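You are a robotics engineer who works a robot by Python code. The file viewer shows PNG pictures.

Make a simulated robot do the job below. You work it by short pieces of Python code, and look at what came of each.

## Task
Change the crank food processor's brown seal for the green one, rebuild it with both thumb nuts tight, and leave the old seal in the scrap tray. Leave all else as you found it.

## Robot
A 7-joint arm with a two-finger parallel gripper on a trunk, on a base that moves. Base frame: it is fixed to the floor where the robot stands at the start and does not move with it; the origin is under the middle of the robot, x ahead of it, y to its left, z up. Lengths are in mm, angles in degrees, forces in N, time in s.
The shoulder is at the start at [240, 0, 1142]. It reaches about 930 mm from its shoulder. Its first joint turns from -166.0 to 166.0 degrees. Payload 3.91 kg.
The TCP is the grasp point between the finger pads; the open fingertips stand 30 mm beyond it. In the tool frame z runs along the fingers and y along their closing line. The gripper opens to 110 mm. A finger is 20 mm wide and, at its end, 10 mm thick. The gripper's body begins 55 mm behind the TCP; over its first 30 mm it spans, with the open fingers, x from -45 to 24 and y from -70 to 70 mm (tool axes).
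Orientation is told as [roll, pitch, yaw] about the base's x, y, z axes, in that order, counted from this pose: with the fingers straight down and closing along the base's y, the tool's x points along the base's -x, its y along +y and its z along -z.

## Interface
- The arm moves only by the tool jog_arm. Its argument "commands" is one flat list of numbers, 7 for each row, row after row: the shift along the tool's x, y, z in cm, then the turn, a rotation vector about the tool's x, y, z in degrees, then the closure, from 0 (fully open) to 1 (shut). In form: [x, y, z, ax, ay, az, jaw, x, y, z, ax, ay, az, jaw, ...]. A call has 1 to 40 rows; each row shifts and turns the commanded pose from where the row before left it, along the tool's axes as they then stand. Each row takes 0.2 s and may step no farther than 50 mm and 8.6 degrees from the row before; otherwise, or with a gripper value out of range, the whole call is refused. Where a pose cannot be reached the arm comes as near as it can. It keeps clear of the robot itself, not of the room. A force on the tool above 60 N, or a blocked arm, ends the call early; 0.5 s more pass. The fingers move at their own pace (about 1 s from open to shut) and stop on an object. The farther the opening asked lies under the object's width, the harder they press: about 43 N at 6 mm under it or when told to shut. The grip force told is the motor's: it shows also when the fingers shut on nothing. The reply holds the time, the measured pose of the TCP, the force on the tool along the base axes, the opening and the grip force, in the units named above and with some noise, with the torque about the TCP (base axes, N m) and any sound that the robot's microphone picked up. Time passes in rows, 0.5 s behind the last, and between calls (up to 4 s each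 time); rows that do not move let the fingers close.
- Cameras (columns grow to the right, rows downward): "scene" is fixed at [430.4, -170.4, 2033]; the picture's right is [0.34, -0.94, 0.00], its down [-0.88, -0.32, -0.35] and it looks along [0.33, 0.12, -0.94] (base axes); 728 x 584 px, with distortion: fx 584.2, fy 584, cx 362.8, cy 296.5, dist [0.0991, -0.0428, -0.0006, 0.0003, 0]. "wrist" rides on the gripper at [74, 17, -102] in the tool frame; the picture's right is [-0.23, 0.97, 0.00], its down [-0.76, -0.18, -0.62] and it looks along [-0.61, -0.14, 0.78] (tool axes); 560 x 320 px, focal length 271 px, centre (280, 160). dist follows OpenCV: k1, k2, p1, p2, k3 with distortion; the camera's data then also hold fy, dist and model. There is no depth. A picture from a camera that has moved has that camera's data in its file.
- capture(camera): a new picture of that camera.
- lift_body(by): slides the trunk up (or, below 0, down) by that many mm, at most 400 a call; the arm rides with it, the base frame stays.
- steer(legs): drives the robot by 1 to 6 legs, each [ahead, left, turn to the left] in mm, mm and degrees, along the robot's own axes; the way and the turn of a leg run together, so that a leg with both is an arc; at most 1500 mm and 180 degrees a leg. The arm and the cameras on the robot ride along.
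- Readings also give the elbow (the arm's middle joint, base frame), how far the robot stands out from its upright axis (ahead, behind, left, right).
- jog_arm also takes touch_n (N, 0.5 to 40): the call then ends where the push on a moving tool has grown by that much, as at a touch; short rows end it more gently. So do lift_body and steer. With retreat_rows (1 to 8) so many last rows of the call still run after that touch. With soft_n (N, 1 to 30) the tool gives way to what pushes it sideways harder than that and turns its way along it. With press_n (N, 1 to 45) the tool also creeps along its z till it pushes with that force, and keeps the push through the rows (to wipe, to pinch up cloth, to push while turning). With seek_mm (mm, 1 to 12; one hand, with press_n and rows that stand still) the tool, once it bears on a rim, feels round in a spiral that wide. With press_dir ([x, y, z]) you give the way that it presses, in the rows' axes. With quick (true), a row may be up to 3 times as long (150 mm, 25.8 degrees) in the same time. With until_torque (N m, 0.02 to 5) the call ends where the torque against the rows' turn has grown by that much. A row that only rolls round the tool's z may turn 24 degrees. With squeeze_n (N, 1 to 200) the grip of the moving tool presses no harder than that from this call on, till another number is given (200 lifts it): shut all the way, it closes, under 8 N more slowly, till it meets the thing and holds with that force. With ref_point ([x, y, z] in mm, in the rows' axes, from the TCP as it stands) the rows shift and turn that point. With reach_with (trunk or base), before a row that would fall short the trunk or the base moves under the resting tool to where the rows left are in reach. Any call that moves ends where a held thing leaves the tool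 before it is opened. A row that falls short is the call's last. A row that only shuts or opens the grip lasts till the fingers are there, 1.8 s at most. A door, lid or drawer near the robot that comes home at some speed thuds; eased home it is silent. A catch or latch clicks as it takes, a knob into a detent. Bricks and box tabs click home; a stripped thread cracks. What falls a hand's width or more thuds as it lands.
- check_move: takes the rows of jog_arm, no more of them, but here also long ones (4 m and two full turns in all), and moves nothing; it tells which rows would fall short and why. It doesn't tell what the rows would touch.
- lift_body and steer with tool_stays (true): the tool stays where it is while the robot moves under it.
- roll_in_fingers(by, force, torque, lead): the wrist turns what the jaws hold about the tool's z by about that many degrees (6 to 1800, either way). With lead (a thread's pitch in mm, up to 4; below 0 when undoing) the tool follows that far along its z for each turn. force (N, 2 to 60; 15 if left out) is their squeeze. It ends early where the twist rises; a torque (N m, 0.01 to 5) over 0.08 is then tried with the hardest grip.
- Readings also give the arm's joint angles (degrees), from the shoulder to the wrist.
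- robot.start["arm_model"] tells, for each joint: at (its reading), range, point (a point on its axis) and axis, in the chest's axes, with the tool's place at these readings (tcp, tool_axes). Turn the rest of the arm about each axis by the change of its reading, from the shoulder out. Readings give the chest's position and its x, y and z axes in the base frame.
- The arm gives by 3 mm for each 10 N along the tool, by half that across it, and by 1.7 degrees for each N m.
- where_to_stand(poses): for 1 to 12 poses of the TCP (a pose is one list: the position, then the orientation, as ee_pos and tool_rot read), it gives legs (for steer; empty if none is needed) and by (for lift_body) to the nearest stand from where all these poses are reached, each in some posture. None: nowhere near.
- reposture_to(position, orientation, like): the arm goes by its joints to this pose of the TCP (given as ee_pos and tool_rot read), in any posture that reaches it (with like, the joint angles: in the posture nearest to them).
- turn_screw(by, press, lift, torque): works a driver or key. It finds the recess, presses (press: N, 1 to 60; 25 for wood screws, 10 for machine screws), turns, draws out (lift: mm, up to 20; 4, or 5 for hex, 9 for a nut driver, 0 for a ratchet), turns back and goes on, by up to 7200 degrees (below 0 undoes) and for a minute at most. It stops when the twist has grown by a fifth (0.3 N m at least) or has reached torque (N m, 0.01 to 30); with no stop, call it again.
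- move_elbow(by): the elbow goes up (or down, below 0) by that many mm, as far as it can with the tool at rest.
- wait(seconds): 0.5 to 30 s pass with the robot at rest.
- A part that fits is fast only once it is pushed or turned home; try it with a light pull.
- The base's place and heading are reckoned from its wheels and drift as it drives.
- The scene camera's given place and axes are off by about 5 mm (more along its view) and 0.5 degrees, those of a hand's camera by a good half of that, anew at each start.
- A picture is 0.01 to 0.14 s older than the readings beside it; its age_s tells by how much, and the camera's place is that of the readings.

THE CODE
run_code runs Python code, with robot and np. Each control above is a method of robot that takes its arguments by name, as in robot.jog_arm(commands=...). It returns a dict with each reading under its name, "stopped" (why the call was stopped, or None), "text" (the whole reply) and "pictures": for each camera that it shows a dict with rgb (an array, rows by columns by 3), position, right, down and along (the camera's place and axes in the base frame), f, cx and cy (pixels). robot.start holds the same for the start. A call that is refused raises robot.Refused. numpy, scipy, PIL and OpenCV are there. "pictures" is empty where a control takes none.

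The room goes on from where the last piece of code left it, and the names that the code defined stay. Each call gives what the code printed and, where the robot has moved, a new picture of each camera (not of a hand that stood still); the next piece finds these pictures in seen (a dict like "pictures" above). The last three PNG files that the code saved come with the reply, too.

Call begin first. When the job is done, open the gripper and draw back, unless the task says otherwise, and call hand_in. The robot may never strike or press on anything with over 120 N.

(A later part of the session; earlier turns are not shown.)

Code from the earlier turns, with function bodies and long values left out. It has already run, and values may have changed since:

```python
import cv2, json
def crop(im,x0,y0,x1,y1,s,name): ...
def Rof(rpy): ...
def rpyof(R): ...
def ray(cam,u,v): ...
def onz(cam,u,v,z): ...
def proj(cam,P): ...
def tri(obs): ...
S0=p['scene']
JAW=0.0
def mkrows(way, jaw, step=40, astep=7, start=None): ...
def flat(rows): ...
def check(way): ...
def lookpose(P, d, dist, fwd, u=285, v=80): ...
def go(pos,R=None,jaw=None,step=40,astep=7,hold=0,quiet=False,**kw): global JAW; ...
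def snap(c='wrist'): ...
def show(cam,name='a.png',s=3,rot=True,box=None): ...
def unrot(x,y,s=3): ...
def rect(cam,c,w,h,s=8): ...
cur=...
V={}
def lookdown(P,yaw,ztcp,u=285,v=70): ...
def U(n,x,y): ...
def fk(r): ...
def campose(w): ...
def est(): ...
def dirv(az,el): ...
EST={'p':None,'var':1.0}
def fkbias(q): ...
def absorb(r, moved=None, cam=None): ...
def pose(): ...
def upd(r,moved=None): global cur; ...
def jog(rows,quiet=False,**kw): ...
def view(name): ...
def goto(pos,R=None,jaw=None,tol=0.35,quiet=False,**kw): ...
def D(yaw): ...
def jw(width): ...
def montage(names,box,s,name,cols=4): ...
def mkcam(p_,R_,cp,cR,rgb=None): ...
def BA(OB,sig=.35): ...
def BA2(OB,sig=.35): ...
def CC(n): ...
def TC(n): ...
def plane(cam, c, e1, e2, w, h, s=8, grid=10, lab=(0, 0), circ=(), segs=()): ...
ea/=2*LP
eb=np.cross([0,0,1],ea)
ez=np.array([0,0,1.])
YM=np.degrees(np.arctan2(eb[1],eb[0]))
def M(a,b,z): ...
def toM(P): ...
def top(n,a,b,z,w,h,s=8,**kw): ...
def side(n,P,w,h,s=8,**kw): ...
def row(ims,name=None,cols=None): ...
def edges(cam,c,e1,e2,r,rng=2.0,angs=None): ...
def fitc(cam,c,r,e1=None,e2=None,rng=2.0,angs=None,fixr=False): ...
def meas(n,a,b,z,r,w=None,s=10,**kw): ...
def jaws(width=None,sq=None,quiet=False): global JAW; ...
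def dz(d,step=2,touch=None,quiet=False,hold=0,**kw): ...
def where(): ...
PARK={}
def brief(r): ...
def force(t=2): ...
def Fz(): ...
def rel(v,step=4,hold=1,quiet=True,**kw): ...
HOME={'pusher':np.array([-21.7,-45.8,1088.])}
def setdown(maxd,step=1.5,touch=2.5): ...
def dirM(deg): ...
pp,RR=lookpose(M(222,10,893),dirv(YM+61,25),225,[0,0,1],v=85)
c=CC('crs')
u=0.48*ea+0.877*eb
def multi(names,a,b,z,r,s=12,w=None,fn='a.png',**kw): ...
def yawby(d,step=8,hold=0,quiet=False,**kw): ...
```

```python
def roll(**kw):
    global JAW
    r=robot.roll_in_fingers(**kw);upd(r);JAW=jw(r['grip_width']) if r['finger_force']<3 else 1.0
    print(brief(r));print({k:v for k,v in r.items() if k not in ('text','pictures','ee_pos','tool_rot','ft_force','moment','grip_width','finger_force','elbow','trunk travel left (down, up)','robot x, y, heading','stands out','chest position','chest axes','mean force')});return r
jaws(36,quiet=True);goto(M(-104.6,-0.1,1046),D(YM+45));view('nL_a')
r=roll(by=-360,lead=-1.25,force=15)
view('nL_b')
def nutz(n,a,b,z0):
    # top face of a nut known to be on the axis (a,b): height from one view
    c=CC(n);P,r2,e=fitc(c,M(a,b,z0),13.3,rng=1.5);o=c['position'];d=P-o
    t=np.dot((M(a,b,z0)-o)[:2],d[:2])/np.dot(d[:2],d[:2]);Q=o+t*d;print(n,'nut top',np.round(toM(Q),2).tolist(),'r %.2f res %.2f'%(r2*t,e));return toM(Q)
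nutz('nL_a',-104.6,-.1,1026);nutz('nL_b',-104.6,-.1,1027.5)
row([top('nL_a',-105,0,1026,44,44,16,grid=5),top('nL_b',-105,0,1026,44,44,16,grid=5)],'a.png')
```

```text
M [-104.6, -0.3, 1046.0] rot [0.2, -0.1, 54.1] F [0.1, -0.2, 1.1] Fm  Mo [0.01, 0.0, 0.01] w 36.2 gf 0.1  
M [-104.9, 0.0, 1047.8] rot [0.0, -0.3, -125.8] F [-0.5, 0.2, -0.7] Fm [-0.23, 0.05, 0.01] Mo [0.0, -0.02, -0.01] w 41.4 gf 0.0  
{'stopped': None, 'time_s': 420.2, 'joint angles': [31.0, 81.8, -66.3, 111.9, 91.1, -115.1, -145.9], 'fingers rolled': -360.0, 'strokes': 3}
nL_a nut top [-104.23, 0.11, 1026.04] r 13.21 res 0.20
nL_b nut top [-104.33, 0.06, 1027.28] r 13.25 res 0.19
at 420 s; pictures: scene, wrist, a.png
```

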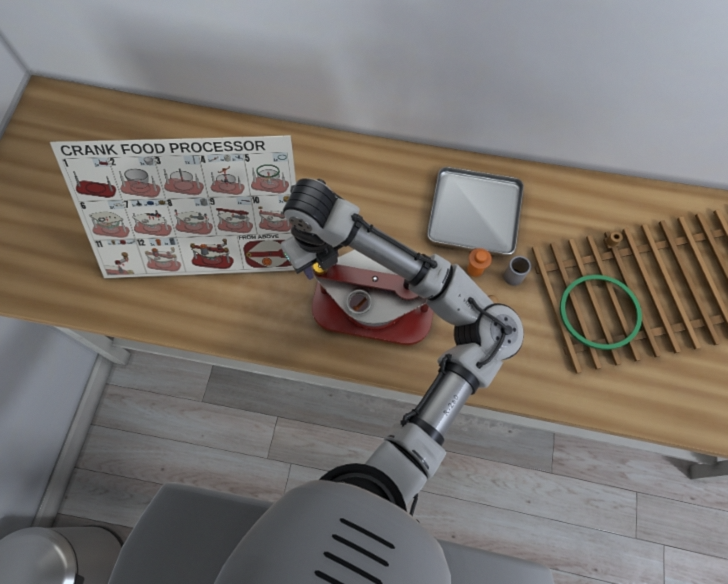

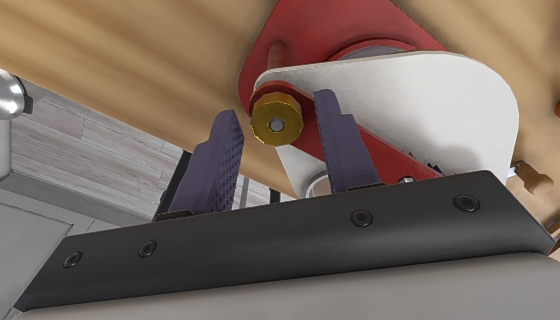

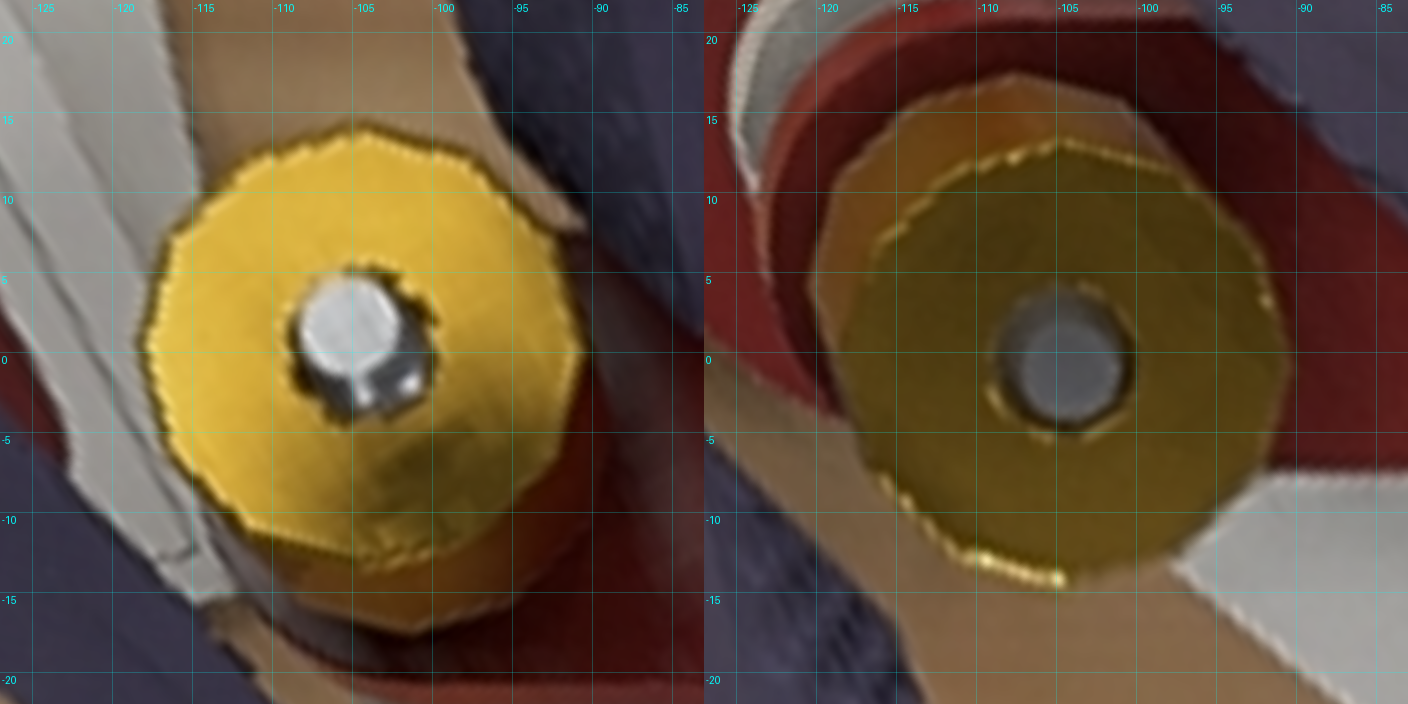

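```python
def shift(imA,imB,box):
    x0,y0,x1,y1=box
    def f(im):
        im=im.astype(np.float32);g=(im[...,0]-im[...,1])/(im.sum(2)+30);return cv2.GaussianBlur(g,(0,0),.8)
    A=f(imA)[y0:y1,x0:x1].copy();B=f(imB);W=np.array([[1,0,x0],[0,1,y0]],np.float32)
    cc,W=cv2.findTransformECC(A,B,W,cv2.MOTION_TRANSLATION,(3,100,1e-6),None,1)
    u,v=(x0+x1)/2,(y0+y1)/2
    return np.round((toM(onz(S0,u+W[0,2]-x0,v+W[1,2]-y0,890))-toM(onz(S0,u,v,890)))[:2],2).tolist(),round(cc,3)
def basecheck():
    s=snap('scene');print('base shift L',shift(S0['rgb'],s['rgb'],(306,306,338,334)),'R',shift(S0['rgb'],s['rgb'],(404,322,440,350)))
basecheck()
def R_(d=(0,0,0),yaw=0,j=None): return [d[0]/10,d[1]/10,d[2]/10,0,0,-yaw,JAW if j is None else j]
def stroke(ang,pitch=1.25,sq=15,test=True,step=22.5):
    # grip, turn by ang (ccw>0 = undo), following the thread; stays gripped
    global JAW
    JAW=1.0;n=int(np.ceil(abs(ang)/step));rise=pitch*ang/360
    rows=[R_(),R_()]+[R_(yaw=ang/n)]*(n//2)+[R_((0,0,-rise))]+[R_(yaw=ang/n)]*(n-n//2)+[R_()]*3
    jog(rows,quiet=True,squeeze_n=sq);f0=np.array(cur.get('mean force',cur['ft_force']));mo=cur['moment'];w=cur['grip_width']
    f1=None
    if test:
        jog([R_((0,0,-1.2))]+[R_()]*4,quiet=True);f1=Fz()
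    print('  stroke',np.round(toM(EST['p']),1).tolist(),cur['tool_rot'],'F',f0,'Mz',mo[2],'w',w,'pull',f1,cur.get('heard',''),(cur['stopped'] or '')[:60])
    return f0,f1
def back(ang,pos,yaw,down=1.2,width=34):
    global JAW
    if down: jog([R_((0,0,down))]+[R_()]*1,quiet=True)
    JAW=jw(width);n=int(np.ceil(abs(ang)/22.5))
    jog([R_(),R_()]+[R_(yaw=-ang/n)]*n+[R_()],quiet=True)
    goto(pos,D(yaw),quiet=True)
JAW=jw(36);yawby(-240,step=22,quiet=True);goto(M(-104.6,0,1047.3),D(YM-15));print(cur['joint angles'])
zL=1047.3
for i in range(4):
    f0,f1=stroke(180);zL+=.625
    if f1>-1.2 or cur['stopped']: print('free?');break
    back(180,M(-104.6,0,zL),YM-15)
view('nL_c');nutz('nL_c',-104.6,0,zL-20);print(cur['joint angles']);basecheck()
```

```text
base shift L ([0.35, -0.55], 0.985) R ([-0.16, -0.14], 1.0)
M [-104.6, 0.2, 1047.2] rot [-0.2, 0.3, -5.3] F [-0.1, -0.5, -0.3] Fm  Mo [0.0, 0.02, 0.01] w 35.7 gf 0.1  
[37.9, 108.3, -84.7, 111.7, 109.2, -88.3, 88.6]
  stroke [-105.7, -0.1, 1046.5] [0.0, -0.6, 174.7] F [-1.3  3.4  0.1] Mz 0.03 w 26.5 pull -2.77  
  stroke [-104.8, -0.8, 1048.7] [0.2, -0.1, 174.6] F [-6.7  0.6 -1.1] Mz 0.0 w 26.6 pull -0.9  
free?
nL_c nut top [-104.69, 0.05, 1029.4] r 13.23 res 0.20
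[36.3, 98.8, -78.1, 111.9, 102.8, -97.7, -88.3]
base shift L ([-0.23, 0.01], 0.965) R ([-0.1, -0.0], 1.0)
at 441 s; pictures: scene, wrist
```

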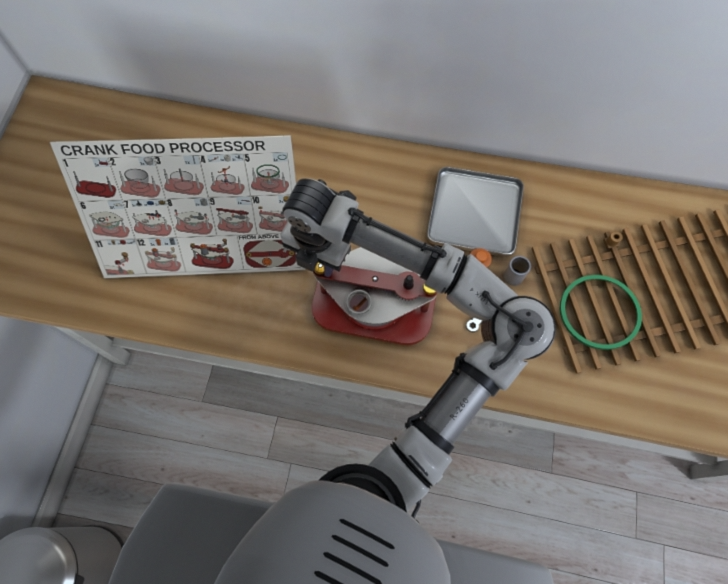

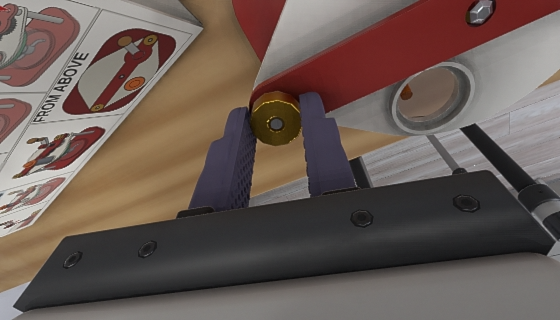

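```python
for i in range(3):
    dz(0.8,hold=4)
    if Fz()<-3: break
view('nL_d');nutz('nL_d',-104.6,0,1030)
top('nL_d',-105,0,1030,44,44,16,grid=5).save('a.png')
```

```text
M [-104.7, -0.8, 1048.7] rot [0.2, -0.2, 174.6] F [-6.3, 1.7, -3.2] Fm [-6.33, 0.98, -3.17] Mo [0.06, 0.16, 0.0] w 26.6 gf 11.9  
nL_d nut top [-104.59, -0.01, 1029.17] r 13.26 res 0.19
at 442 s; pictures: scene, wrist, a.png
```

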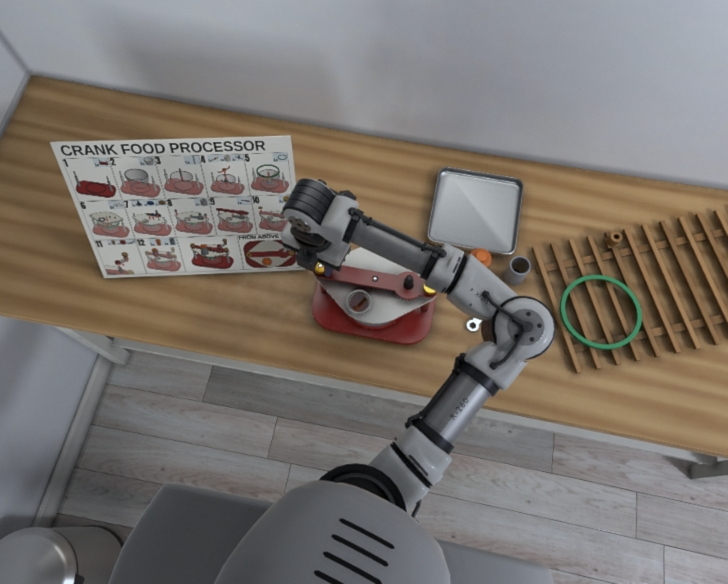

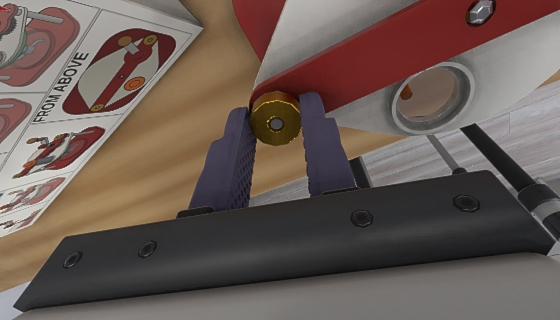

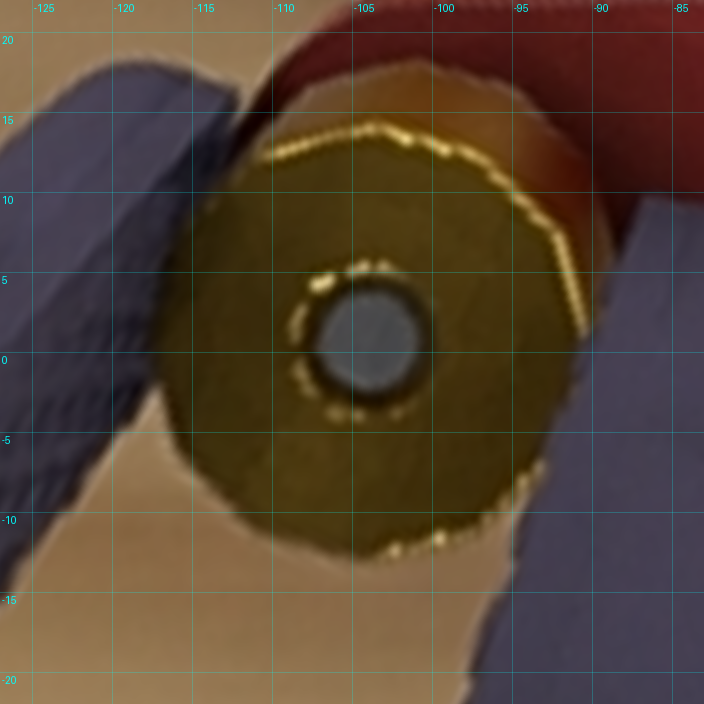

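```python
def Fm(): return np.array(cur.get('mean force',cur['ft_force']),float)
def relax(thr=1.5,n=2):
    for i in range(n):
        f=Fm();f[2]=0
        if np.linalg.norm(f)<thr: break
        t=pose()[1].T@(f/7.0);jog([R_(t)]+[R_()]*3,quiet=True)
def pulltest():
    relax();up=0
    for d in (1.8,1.0,1.0):
        jog([R_((0,0,-d))]+[R_()]*4,quiet=True);up+=d
        if Fz()<-2.2: return False,up
    return True,up
def undo(ab,z,y0,ang,nmax):
    for i in range(nmax):
        stroke(ang,test=False);z+=1.25*ang/360
        if cur['stopped']: return None,z
        free,up=pulltest();print('    pull',up,Fz(),'z',round(z,2),cur.get('heard',''))
        if free: return True,z
        back(ang,M(*ab,z),y0,down=up)
    return False,z
back(180,M(-104.6,0,zL),YM-15,down=2)
free,zL=undo((-104.6,-0.15),zL,YM-15,180,10)
view('nL_e');nutz('nL_e',-104.6,0,toM(EST['p'])[2]-19.5);basecheck();print(free,cur['joint angles'])
```

```text
stroke [-105.6, -1.0, 1049.3] [0.0, 0.0, 174.6] F [-6.9  1.9  0.1] Mz 0.0 w 26.7 pull None  
    pull 1.8 -4.59 z 1049.17 
  stroke [-105.0, 0.2, 1050.8] [-0.2, 0.2, 174.1] F [1.8 1.6 2.9] Mz 0.0 w 26.9 pull None  
    pull 1.8 -2.45 z 1049.8 
  stroke [-105.0, 1.6, 1051.1] [-0.3, -0.1, 174.8] F [ 2.1  1.9 -0.2] Mz 0.0 w 26.5 pull None  
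    pull 1.8 -3.73 z 1050.42 
  stroke [-104.6, 0.4, 1051.2] [0.1, 0.1, 174.5] F [-0.1  0.3 -0.1] Mz 0.04 w 26.9 pull None  
    pull 3.8 -0.25 z 1051.05 
nL_e nut top [-104.82, 0.12, 1035.39] r 13.25 res 0.18
base shift L ([-0.05, 0.0], 0.973) R ([-0.08, -0.12], 1.0)
True [36.3, 98.8, -77.5, 111.7, 102.7, -98.3, -88.2]
at 492 s; pictures: scene, wrist
```

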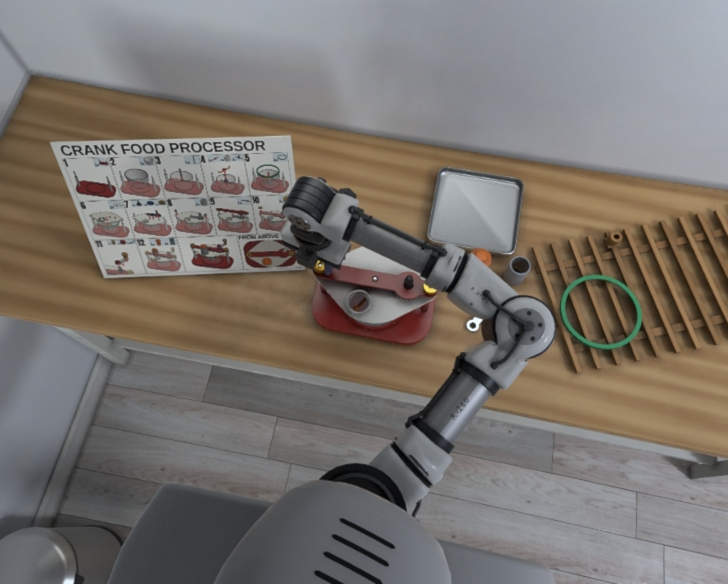

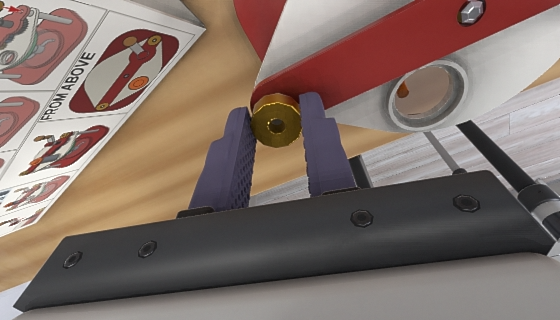

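```python
jog([R_(),R_()],squeeze_n=25,quiet=True)
dz(14,step=2,touch=5,hold=2)
if not cur['stopped']:
    goto(M(-104.6,0,1120),D(YM+165),step=20,quiet=True)
    view('nL_f')
    goto(M(300,55,1120),D(YM),step=30,quiet=True)
    goto(M(300,55,928),D(YM),step=30);view('nL_h')
    ok=setdown(20)
    if ok:
        PARK['nutL']=where();jaws(38);dz(22,step=5);view('pk_nutL')
        goto(M(300,55,1120),D(YM),quiet=True)
        goto(M(105,0,1120),D(YM+75),quiet=True)
        for i,y in enumerate((135,75,15)):
            goto(M(105,0,1085),D(YM+y));view('nR%d'%i)
        mR=multi(['nR0','nR1','nR2'],105,0,1026,13.3,w=44,rng=1.2)
        meas('pk_nutL',300,55,894,13.3,w=44,s=12)[1].save('b.png')
```

```text
M [-104.4, 0.3, 1069.4] rot [0.1, 0.1, 174.4] F [-0.2, 0.3, -0.4] Fm [-0.26, 0.0, -0.38] Mo [0.0, -0.06, 0.0] w 26.4 gf 24.6  
M [300.1, 54.9, 927.8] rot [-0.1, -0.1, 9.6] F [0.8, 0.0, -0.6] Fm  Mo [0.0, -0.01, 0.02] w 26.4 gf 25.0  
M [301.1, 54.3, 913.2] rot [-0.1, -0.2, 9.6] F [0.2, 0.8, -0.3] Fm  Mo [0.02, 0.02, 0.02] w 26.4 gf 24.5 stopped in row 13: the force on the tool changed by as much as was asked; the commanded pose now lies on the r 
M [301.0, 54.5, 912.8] rot [-0.1, -0.2, 9.6] F [0.3, -0.1, 2.5] Fm [0.12, 0.04, 2.62] Mo [-0.01, -0.01, -0.04] w 26.4 gf 24.6  
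TCP in M [300.96, 54.47, 912.76] tip z 882.8 yaw-YM 0.4
M [301.1, 54.6, 912.6] rot [-0.1, -0.2, 9.6] F [0.0, -0.1, 0.3] Fm [-0.15, 0.1, 0.91] Mo [0.02, 0.01, 0.03] w 38.4 gf 0.1  
M [301.1, 54.3, 934.4] rot [-0.1, -0.2, 9.6] F [-0.1, 0.0, -0.5] Fm  Mo [-0.01, 0.04, -0.01] w 38.4 gf 0.1  
M [105.0, -0.1, 1085.2] rot [0.0, 0.0, 144.1] F [0.7, -0.6, 0.5] Fm  Mo [0.01, -0.04, -0.02] w 38.4 gf 0.1  
M [104.9, 0.3, 1085.0] rot [0.3, 0.0, 84.2] F [0.1, 1.1, 0.1] Fm  Mo [-0.03, -0.01, 0.02] w 38.4 gf 0.0  
M [104.9, 0.3, 1084.9] rot [0.0, 0.1, 24.1] F [-0.7, 0.8, 0.1] Fm  Mo [-0.04, 0.02, -0.02] w 38.4 gf 0.1  
nR0 centre [104.91, 0.12, 1026.0] r 13.38 res 0.13
nR1 centre [105.38, -1.28, 1026.0] r 13.41 res 0.22
nR2 centre [105.08, 0.15, 1026.0] r 13.14 res 0.10
-> [105.0, -0.31, 1025.65] [0.4, 0.9, 0.6]
pk_nutL centre [301.18, 54.63, 894.0] r 13.42 res 0.18
at 534 s; pictures: scene, wrist, a.png, b.png
```

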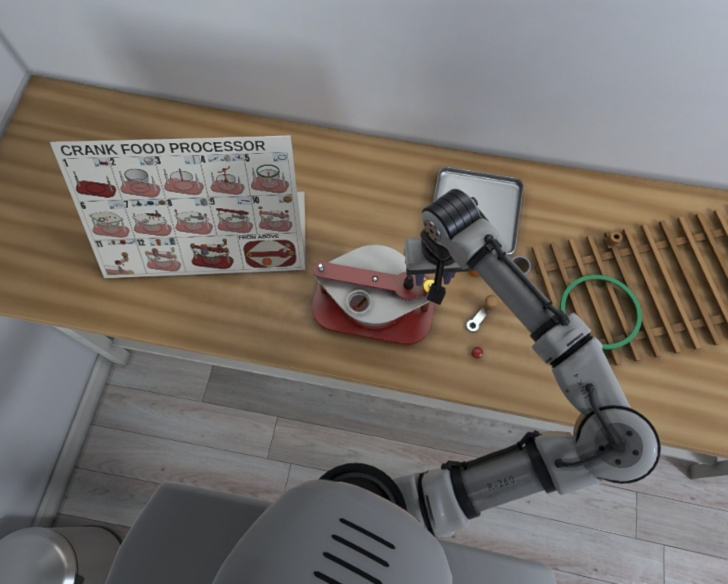

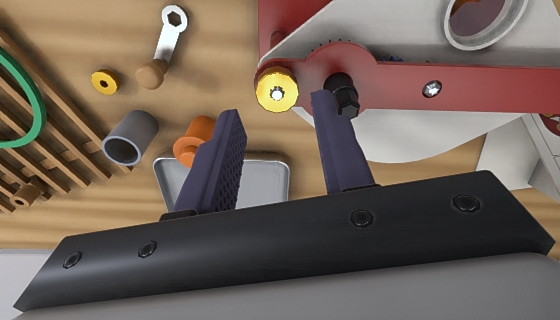

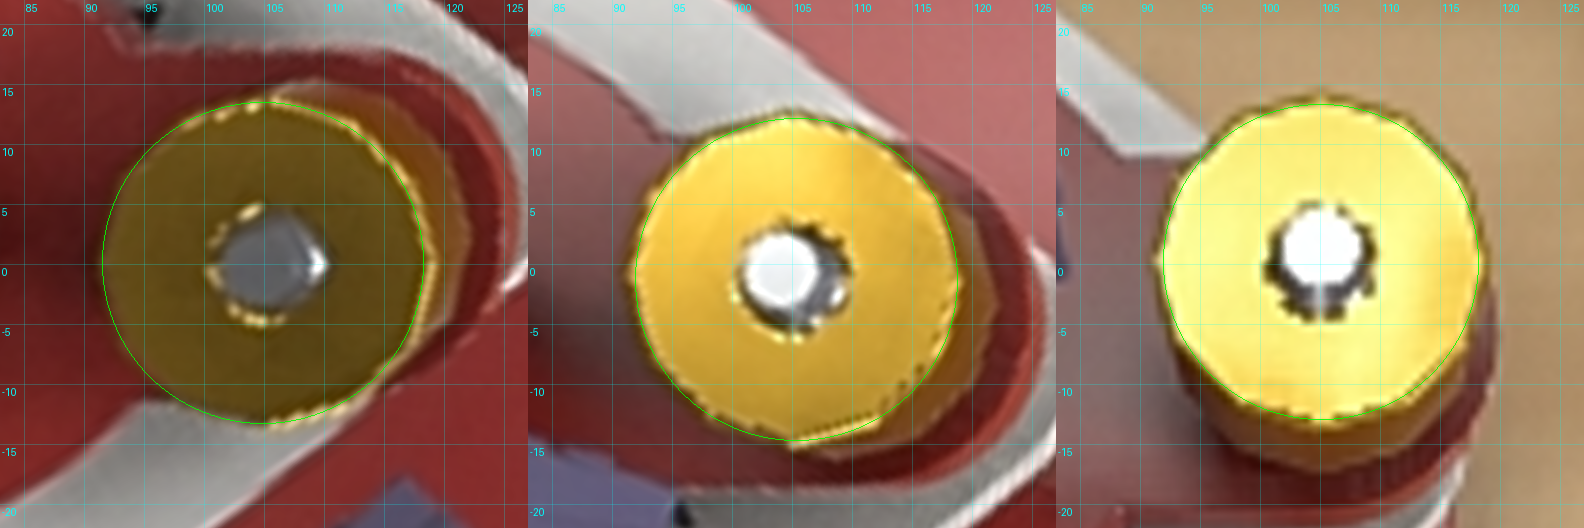

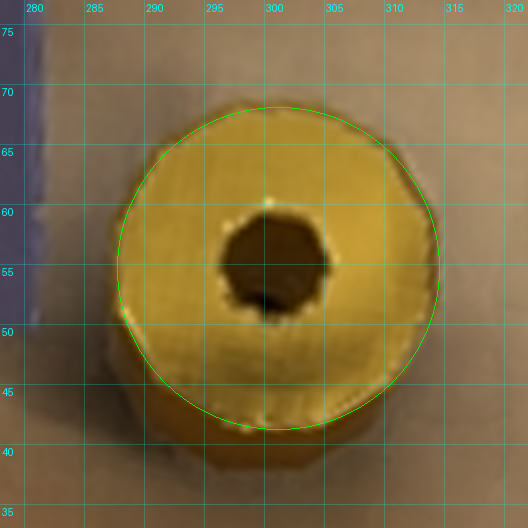

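```python
goto(M(105,-0.2,1085),D(YM+45),jaw=jw(35),quiet=True)
goto(M(105,-0.2,1046),D(YM+45),step=6)
jaws(sq=43);view('nR_g')
for i in range(5):
    yawby(3,step=3,hold=2)
yawby(75,step=8,hold=3)
zR=1046+.31
back(90,M(105,-.2,zR),YM+45,down=0)
free,zR=undo((105,-0.2),zR,YM+45,90,6)
view('nR_e');nutz('nR_e',105,-.2,toM(EST['p'])[2]-20);basecheck();print(free,cur['joint angles'])
```

```text
M [105.1, -0.1, 1045.7] rot [-0.1, 0.1, 53.7] F [0.7, 0.2, -0.4] Fm  Mo [-0.02, 0.04, -0.01] w 35.3 gf 0.1  
M [105.0, 0.1, 1045.6] rot [-0.1, 0.1, 53.7] F [1.2, -0.7, 0.1] Fm [0.25, -0.21, 0.16] Mo [0.02, 0.0, -0.01] w 26.0 gf 42.9  
M [105.2, 0.1, 1045.3] rot [0.0, 0.1, 57.0] F [2.6, 1.0, 0.2] Fm [2.68, 1.57, -0.16] Mo [-0.05, 0.0, -0.05] w 26.0 gf 42.9  
M [105.2, 0.5, 1045.4] rot [-0.2, -0.1, 59.5] F [3.2, 1.2, 2.3] Fm [3.01, 1.7, 2.2] Mo [0.04, 0.08, -0.06] w 26.0 gf 43.4  
M [104.9, 0.4, 1045.0] rot [-0.1, -0.1, 62.9] F [3.7, 1.5, 1.6] Fm [2.92, 1.36, 2.48] Mo [0.02, 0.04, -0.09] w 26.0 gf 43.1  
M [104.7, 0.2, 1045.3] rot [-0.1, -0.1, 65.9] F [2.7, -0.5, 0.6] Fm [3.53, -0.43, -0.09] Mo [0.01, 0.05, -0.07] w 26.0 gf 42.9  
M [104.6, 0.2, 1045.3] rot [-0.1, -0.1, 68.7] F [2.6, 1.5, 1.0] Fm [2.96, 1.47, 0.37] Mo [0.01, 0.07, -0.05] w 26.0 gf 42.6  
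M [105.1, 0.1, 1044.8] rot [0.0, 0.0, 144.0] F [0.6, -0.2, 0.3] Fm [0.51, -0.98, -0.02] Mo [0.01, 0.0, 0.06] w 26.0 gf 42.6  
  stroke [105.0, -0.8, 1047.0] [0.3, 0.3, 144.3] F [ 1.1 -3.   0.7] Mz 0.0 w 26.5 pull None  
    pull 1.8 -2.55 z 1046.62 
  stroke [105.8, 0.4, 1047.3] [-0.3, 0.2, 144.5] F [ 4.  -0.8  0.3] Mz -0.04 w 26.8 pull None  
    pull 1.8 -2.49 z 1046.93 
  stroke [105.0, -0.4, 1048.6] [0.3, -0.3, 144.3] F [-0.4 -0.1  0.5] Mz 0.04 w 26.6 pull None  
    pull 1.8 -4.84 z 1047.25 
  stroke [104.3, -1.1, 1046.2] [-0.3, 0.0, 144.4] F [ 1.3 -2.4  0.2] Mz -0.01 w 26.8 pull None  
    pull 1.8 -2.87 z 1047.56 
  stroke [104.5, 0.2, 1048.3] [-0.1, 0.2, 144.4] F [ 2.6  0.4 -0.1] Mz -0.08 w 26.4 pull None  
    pull 1.8 -4.8 z 1047.87 
  stroke [104.3, -0.3, 1047.4] [0.1, 0.0, 144.1] F [-3.6 -1.4  0.3] Mz 0.01 w 27.0 pull None  
    pull 1.8 -5.48 z 1048.18 
nR_e nut top [104.63, -0.42, 1028.47] r 13.16 res 0.19
base shift L ([0.02, -0.33], 0.997) R ([1.33, 0.53], 0.952)
False [67.6, 103.5, -82.0, 117.1, 105.7, -91.0, 5.0]
at 611 s; pictures: scene, wrist
```

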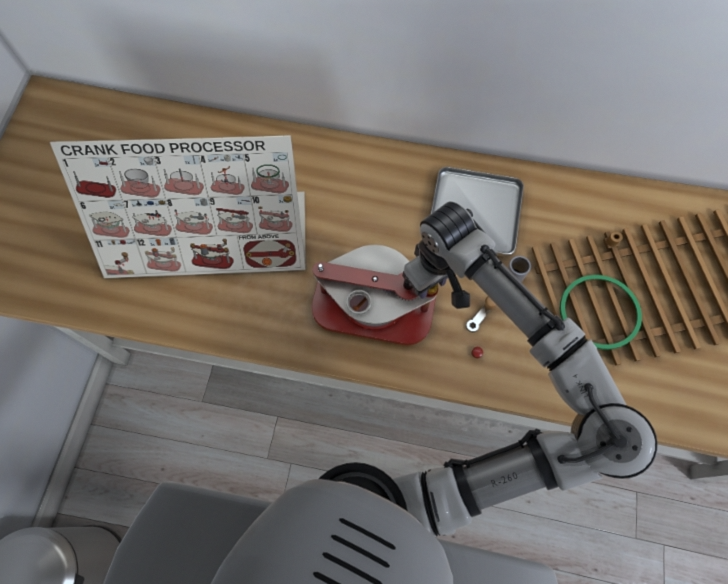

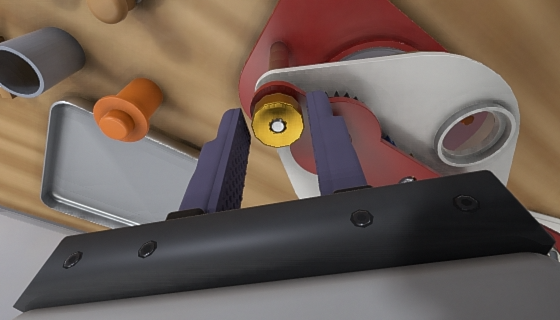

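```python
free,zR=undo((104.9,-0.2),zR,YM+45,90,12)
view('nR_e');nutz('nR_e',105,-.2,toM(EST['p'])[2]-20);basecheck();print(free,cur['joint angles'])
```

```text
stroke [106.0, 0.6, 1048.2] [-0.1, 0.0, 144.1] F [0.3 0.2 0.1] Mz 0.03 w 26.6 pull None  
    pull 1.8 -5.56 z 1048.5 
  stroke [105.6, 0.4, 1047.5] [0.0, 0.2, 144.5] F [ 0.9 -2.2  0.3] Mz 0.01 w 26.7 pull None  
    pull 1.8 -5.46 z 1048.81 
  stroke [104.7, -0.2, 1047.7] [-0.3, -0.2, 144.2] F [-3.7 -0.5 -0.3] Mz -0.04 w 26.6 pull None  
    pull 1.8 -2.33 z 1049.12 
  stroke [105.1, 0.2, 1050.9] [0.1, 0.0, 144.6] F [ 2.5 -0.6  2.9] Mz 0.01 w 26.6 pull None  
    pull 1.8 -2.8 z 1049.43 
  stroke [105.3, -0.2, 1049.5] [0.0, 0.3, 144.2] F [ 3.8 -1.   2.6] Mz 0.03 w 26.6 pull None  
    pull 1.8 -2.76 z 1049.75 
  stroke [104.4, -0.7, 1050.5] [-0.4, 0.2, 144.1] F [-0.  -0.3  0.8] Mz 0.06 w 26.7 pull None  
    pull 1.8 -5.02 z 1050.06 
  stroke [105.2, -0.4, 1050.2] [-0.2, 0.0, 143.9] F [ 3.6 -1.4  0.7] Mz -0.03 w 26.8 pull None  
    pull 1.8 -4.36 z 1050.37 
  stroke [105.5, 0.6, 1051.1] [0.2, 0.2, 144.2] F [ 1.  -2.   0.8] Mz 0.02 w 26.7 pull None  
    pull 1.8 -2.25 z 1050.68 
  stroke [106.0, 0.1, 1049.7] [0.1, -0.2, 144.8] F [ 3.9 -1.3  0.7] Mz -0.05 w 26.4 pull None  
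    pull 1.8 -5.73 z 1051.0 
  stroke [105.5, -0.9, 1050.0] [-0.1, 0.2, 144.4] F [ 0.  -0.2  0.5] Mz 0.01 w 26.9 pull None  
    pull 3.8 -0.47 z 1051.31 
nR_e nut top [105.05, -0.29, 1035.11] r 13.36 res 0.15
base shift L ([0.47, -0.9], 0.989) R ([-0.65, -0.64], 0.952)
True [66.1, 94.6, -76.5, 117.4, 100.3, -99.6, -82.8]
at 707 s; pictures: scene, wrist
```

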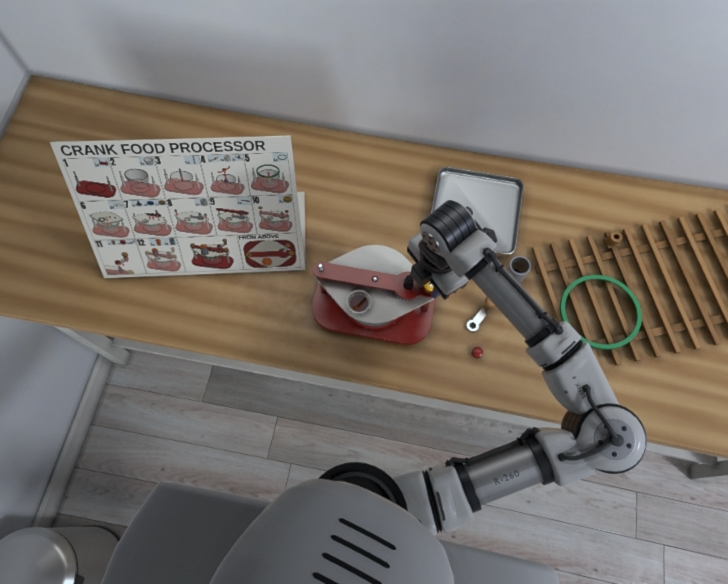

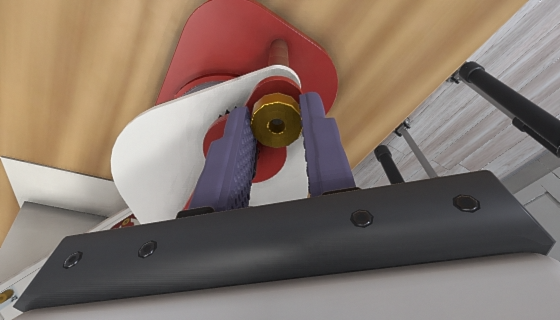

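```python
jog([R_(),R_()],squeeze_n=25,quiet=True)
dz(14,step=2,touch=5,hold=2)
if not cur['stopped']:
    goto(M(105,0,1120),D(YM+135),step=20,quiet=True)
    goto(M(300,12,1120),D(YM),step=30,quiet=True)
    goto(M(300,12,926),D(YM),step=30);view('nR_h')
    ok=setdown(20)
    if ok:
        PARK['nutR']=where();jaws(38);dz(22,step=5);view('pk_nutR')
        goto(M(300,12,1120),D(YM),quiet=True)
        goto(M(105,0,1120),D(YM+90),quiet=True,jaw=jw(60))
        goto(M(100,0,1085),D(YM+90));view('br0')
        goto(M(10,0,1085),D(YM+90));view('br1')
        goto(M(-105,0,1075),D(YM+90));view('br2')
        goto(M(10,0,1085),D(YM));view('br3')
        row([top('br0',85,0,1012,80,64,11,grid=5),top('br1',0,0,1012,80,64,11,grid=5),top('br2',-95,0,1012,80,64,11,grid=5),top('br3',0,0,1012,80,64,11,grid=5)],'a.png',2)
```

```text
M [104.8, -0.4, 1068.4] rot [-0.1, 0.2, 144.3] F [0.9, -0.6, 0.0] Fm [0.34, -0.04, -0.32] Mo [0.0, -0.01, 0.03] w 26.5 gf 24.2  
M [300.4, 11.8, 926.0] rot [0.0, 0.0, 9.2] F [-0.9, -0.3, -0.2] Fm  Mo [0.02, 0.02, -0.01] w 26.5 gf 24.3  
M [301.0, 11.1, 913.8] rot [0.0, 0.0, 9.2] F [-1.4, -0.3, 0.0] Fm  Mo [-0.03, 0.0, 0.01] w 26.5 gf 24.2 stopped in row 11: the force on the tool changed by as much as was asked; the commanded pose now lies on the r 
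M [300.9, 11.2, 913.2] rot [0.0, 0.0, 9.2] F [0.7, -0.4, 2.1] Fm [0.23, -0.07, 2.53] Mo [-0.01, -0.01, 0.0] w 26.5 gf 25.0  
TCP in M [300.9, 11.21, 913.2] tip z 883.2 yaw-YM -0.0
M [300.8, 11.0, 913.1] rot [0.0, 0.0, 9.2] F [0.4, -1.2, 0.0] Fm [0.0, 0.13, 0.78] Mo [0.03, 0.0, 0.01] w 38.5 gf 0.1  
M [300.7, 11.5, 934.9] rot [0.0, 0.0, 9.2] F [0.4, -0.2, -0.3] Fm  Mo [0.01, -0.02, 0.01] w 38.5 gf 0.1  
M [99.9, -0.0, 1084.8] rot [-0.3, -0.2, 99.1] F [0.4, -0.3, -0.2] Fm  Mo [-0.01, 0.0, 0.0] w 60.4 gf 0.0  
M [9.9, 0.1, 1085.0] rot [-0.3, -0.2, 99.2] F [-0.2, 0.0, 0.0] Fm  Mo [0.02, -0.01, -0.01] w 60.4 gf 0.1  
M [-104.9, 0.3, 1074.7] rot [-0.1, -0.5, 99.2] F [0.3, 0.6, 0.5] Fm  Mo [-0.01, -0.04, 0.01] w 60.4 gf 0.0  
M [10.0, 0.2, 1084.8] rot [0.1, -0.2, 9.1] F [0.5, -0.1, -0.4] Fm  Mo [-0.01, -0.05, -0.03] w 60.4 gf 0.0
at 749 s; pictures: scene, wrist, a.png
```

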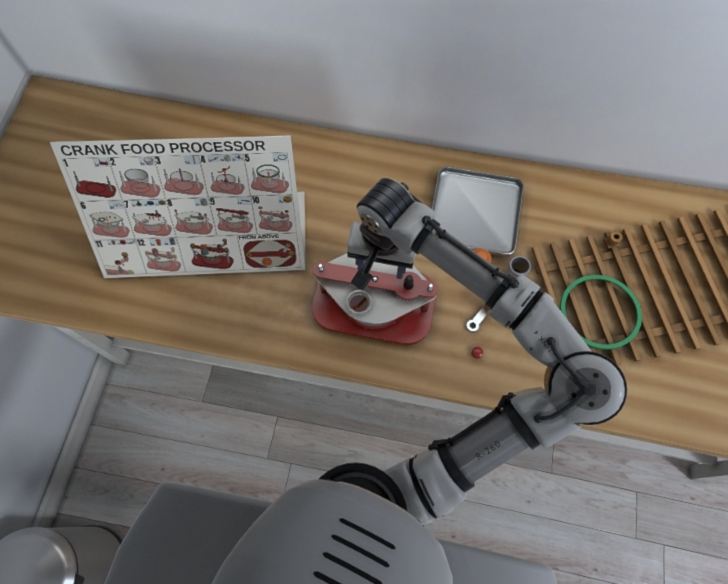

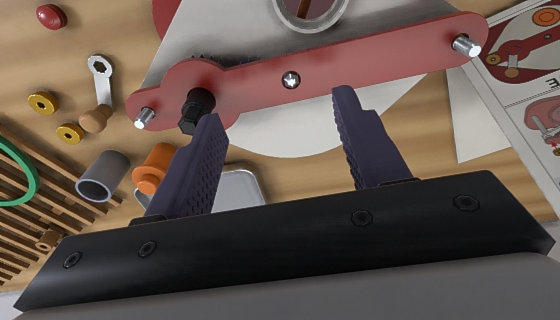

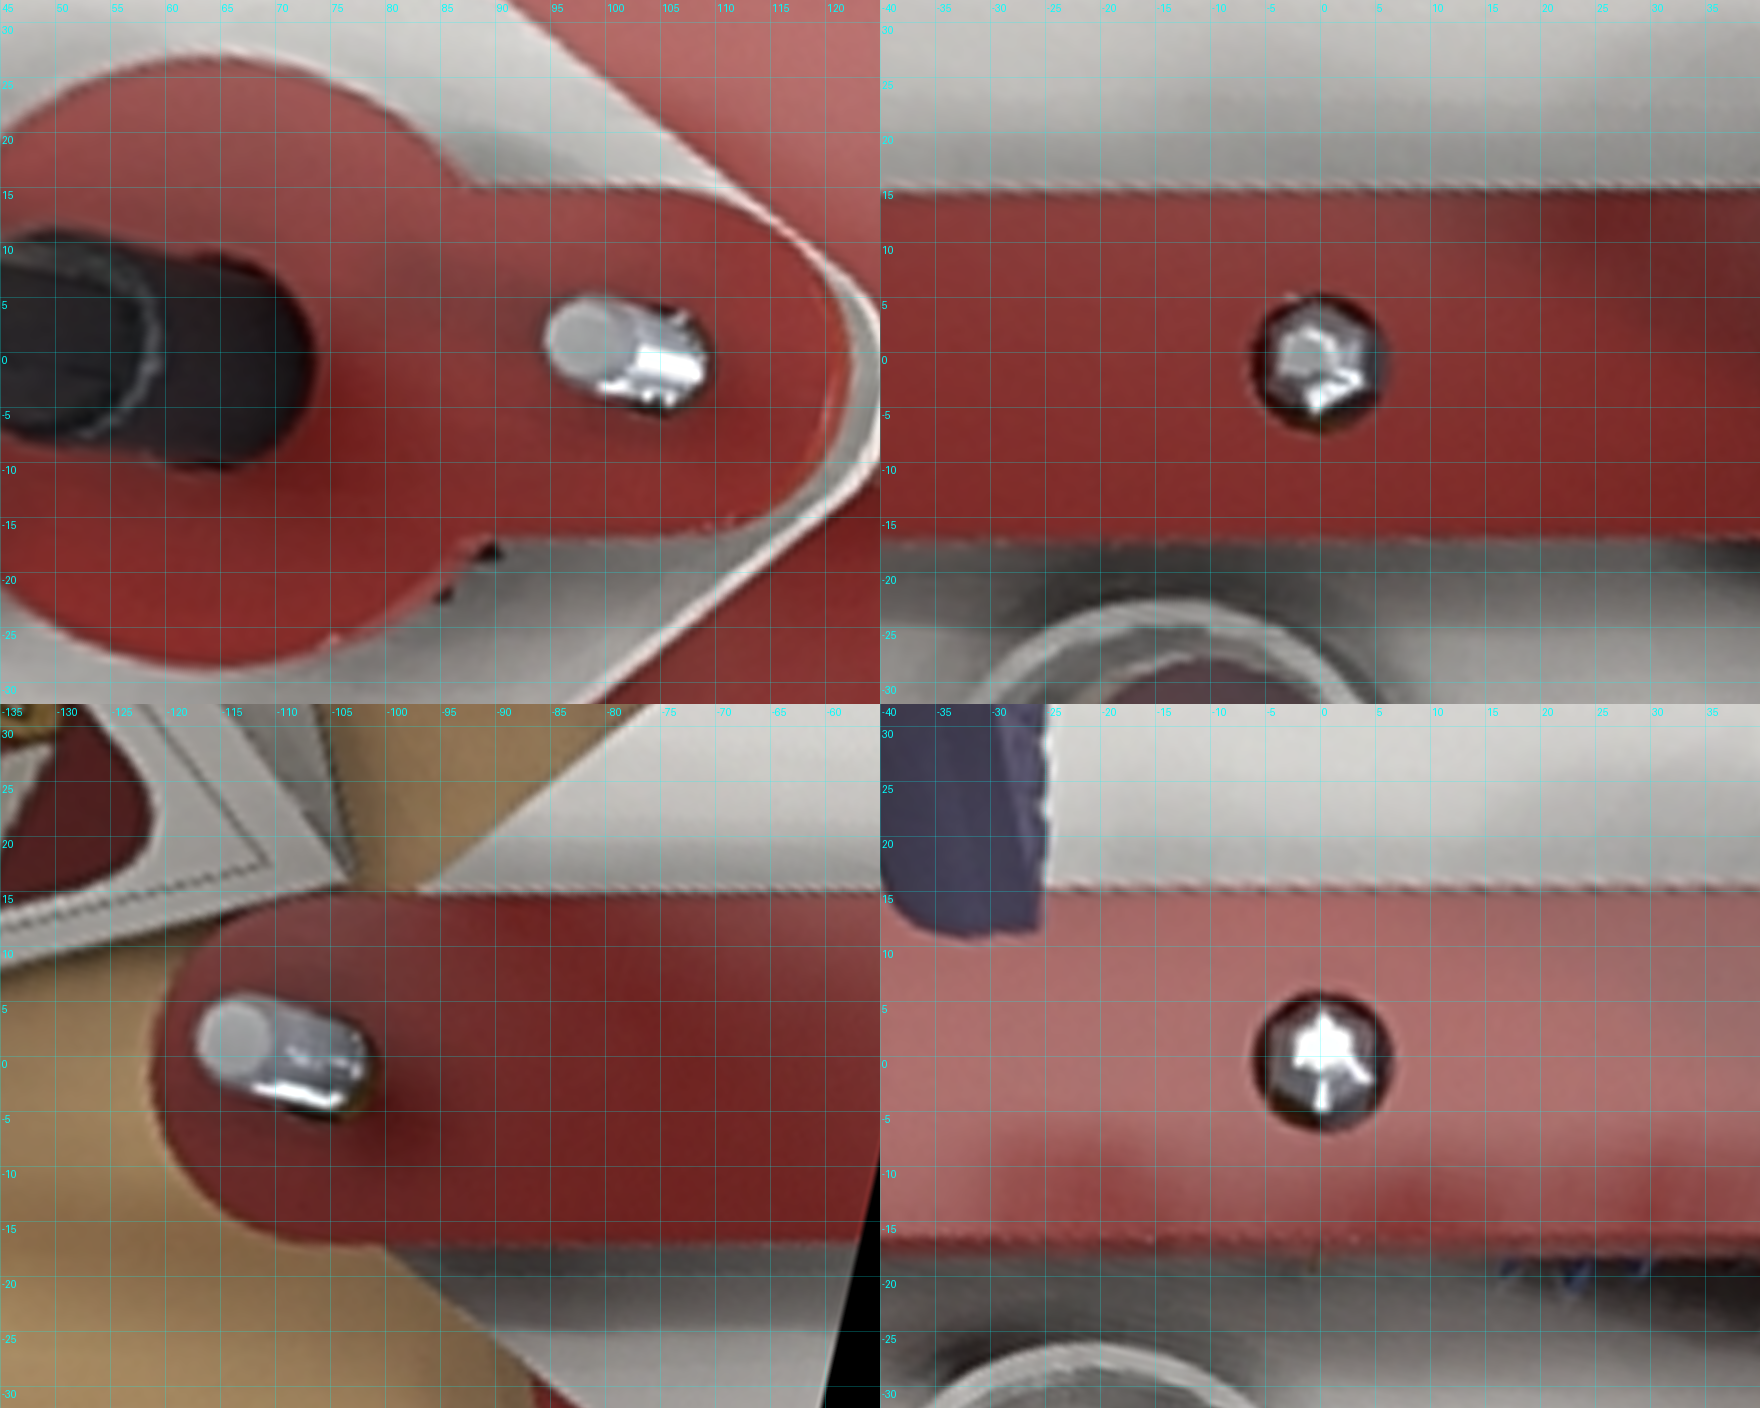

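```python
def lift(total,step=2.0,flim=5,ab=None,quiet=False):
    z0=EST['p'][2];done=0
    while done<total-1e-6:
        f=Fm();f[2]=0;d=np.array([0,0,step])
        if np.linalg.norm(f)>1.2: d=d+f/7
        jog([R_(pose()[1].T@d)]+[R_()]*3,quiet=quiet);done+=step
        if Fz()<-flim or cur['stopped']: print('resists');return False
    return True
goto(M(4,-0.5,1085),D(YM+90),jaw=jw(44),quiet=True)
goto(M(4,-0.5,1036),D(YM+90),step=6)
force()
jaws(sq=43);HOME['bridge']=where();view('br_g')
lift(12,2,6);view('br_l');show(V['br_l'],'a.png',3)
```

```text
M [3.9, -0.7, 1035.9] rot [0.0, -0.1, 99.3] F [-0.4, 0.6, -0.8] Fm  Mo [0.03, 0.0, 0.0] w 44.2 gf 0.0  
mean F [0.01, 0.06, -0.03] M [0.01, 0.0, -0.01] w 44.2
M [3.7, -0.7, 1035.8] rot [-0.1, 0.0, 99.3] F [2.3, -0.2, 0.3] Fm [0.89, 0.08, 0.05] Mo [0.01, 0.0, 0.0] w 31.1 gf 42.5  
TCP in M [3.7, -0.68, 1035.79] tip z 1005.8 yaw-YM 90.1
M [3.7, -0.7, 1037.6] rot [0.0, 0.1, 99.3] F [-0.2, 0.0, -0.9] Fm [0.1, 0.07, -1.18] Mo [0.02, -0.02, 0.01] w 31.1 gf 42.9  
M [3.8, -0.6, 1039.2] rot [0.0, 0.0, 99.3] F [0.3, 0.4, -1.3] Fm [-0.06, 0.19, -1.24] Mo [0.02, -0.01, 0.0] w 31.1 gf 43.0  
M [3.8, -0.6, 1041.1] rot [0.0, 0.0, 99.3] F [0.6, 0.3, -0.6] Fm [0.19, 0.01, -0.87] Mo [0.0, -0.01, 0.0] w 31.1 gf 42.9  
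M [3.4, -1.0, 1042.2] rot [-0.1, 0.0, 99.3] F [2.4, 0.6, -2.6] Fm [1.91, 0.65, -1.41] Mo [0.03, -0.02, 0.0] w 31.1 gf 43.7  
M [3.7, -0.6, 1044.5] rot [0.0, 0.0, 99.3] F [0.7, -0.3, 0.1] Fm [0.61, 0.17, -1.36] Mo [0.01, 0.03, 0.01] w 31.1 gf 43.2  
M [3.7, -0.7, 1046.6] rot [0.0, 0.1, 99.3] F [-0.8, 0.9, -1.0] Fm [0.01, -0.3, -0.94] Mo [-0.01, 0.05, 0.03] w 31.1 gf 43.1
at 765 s; pictures: scene, wrist, a.png
```

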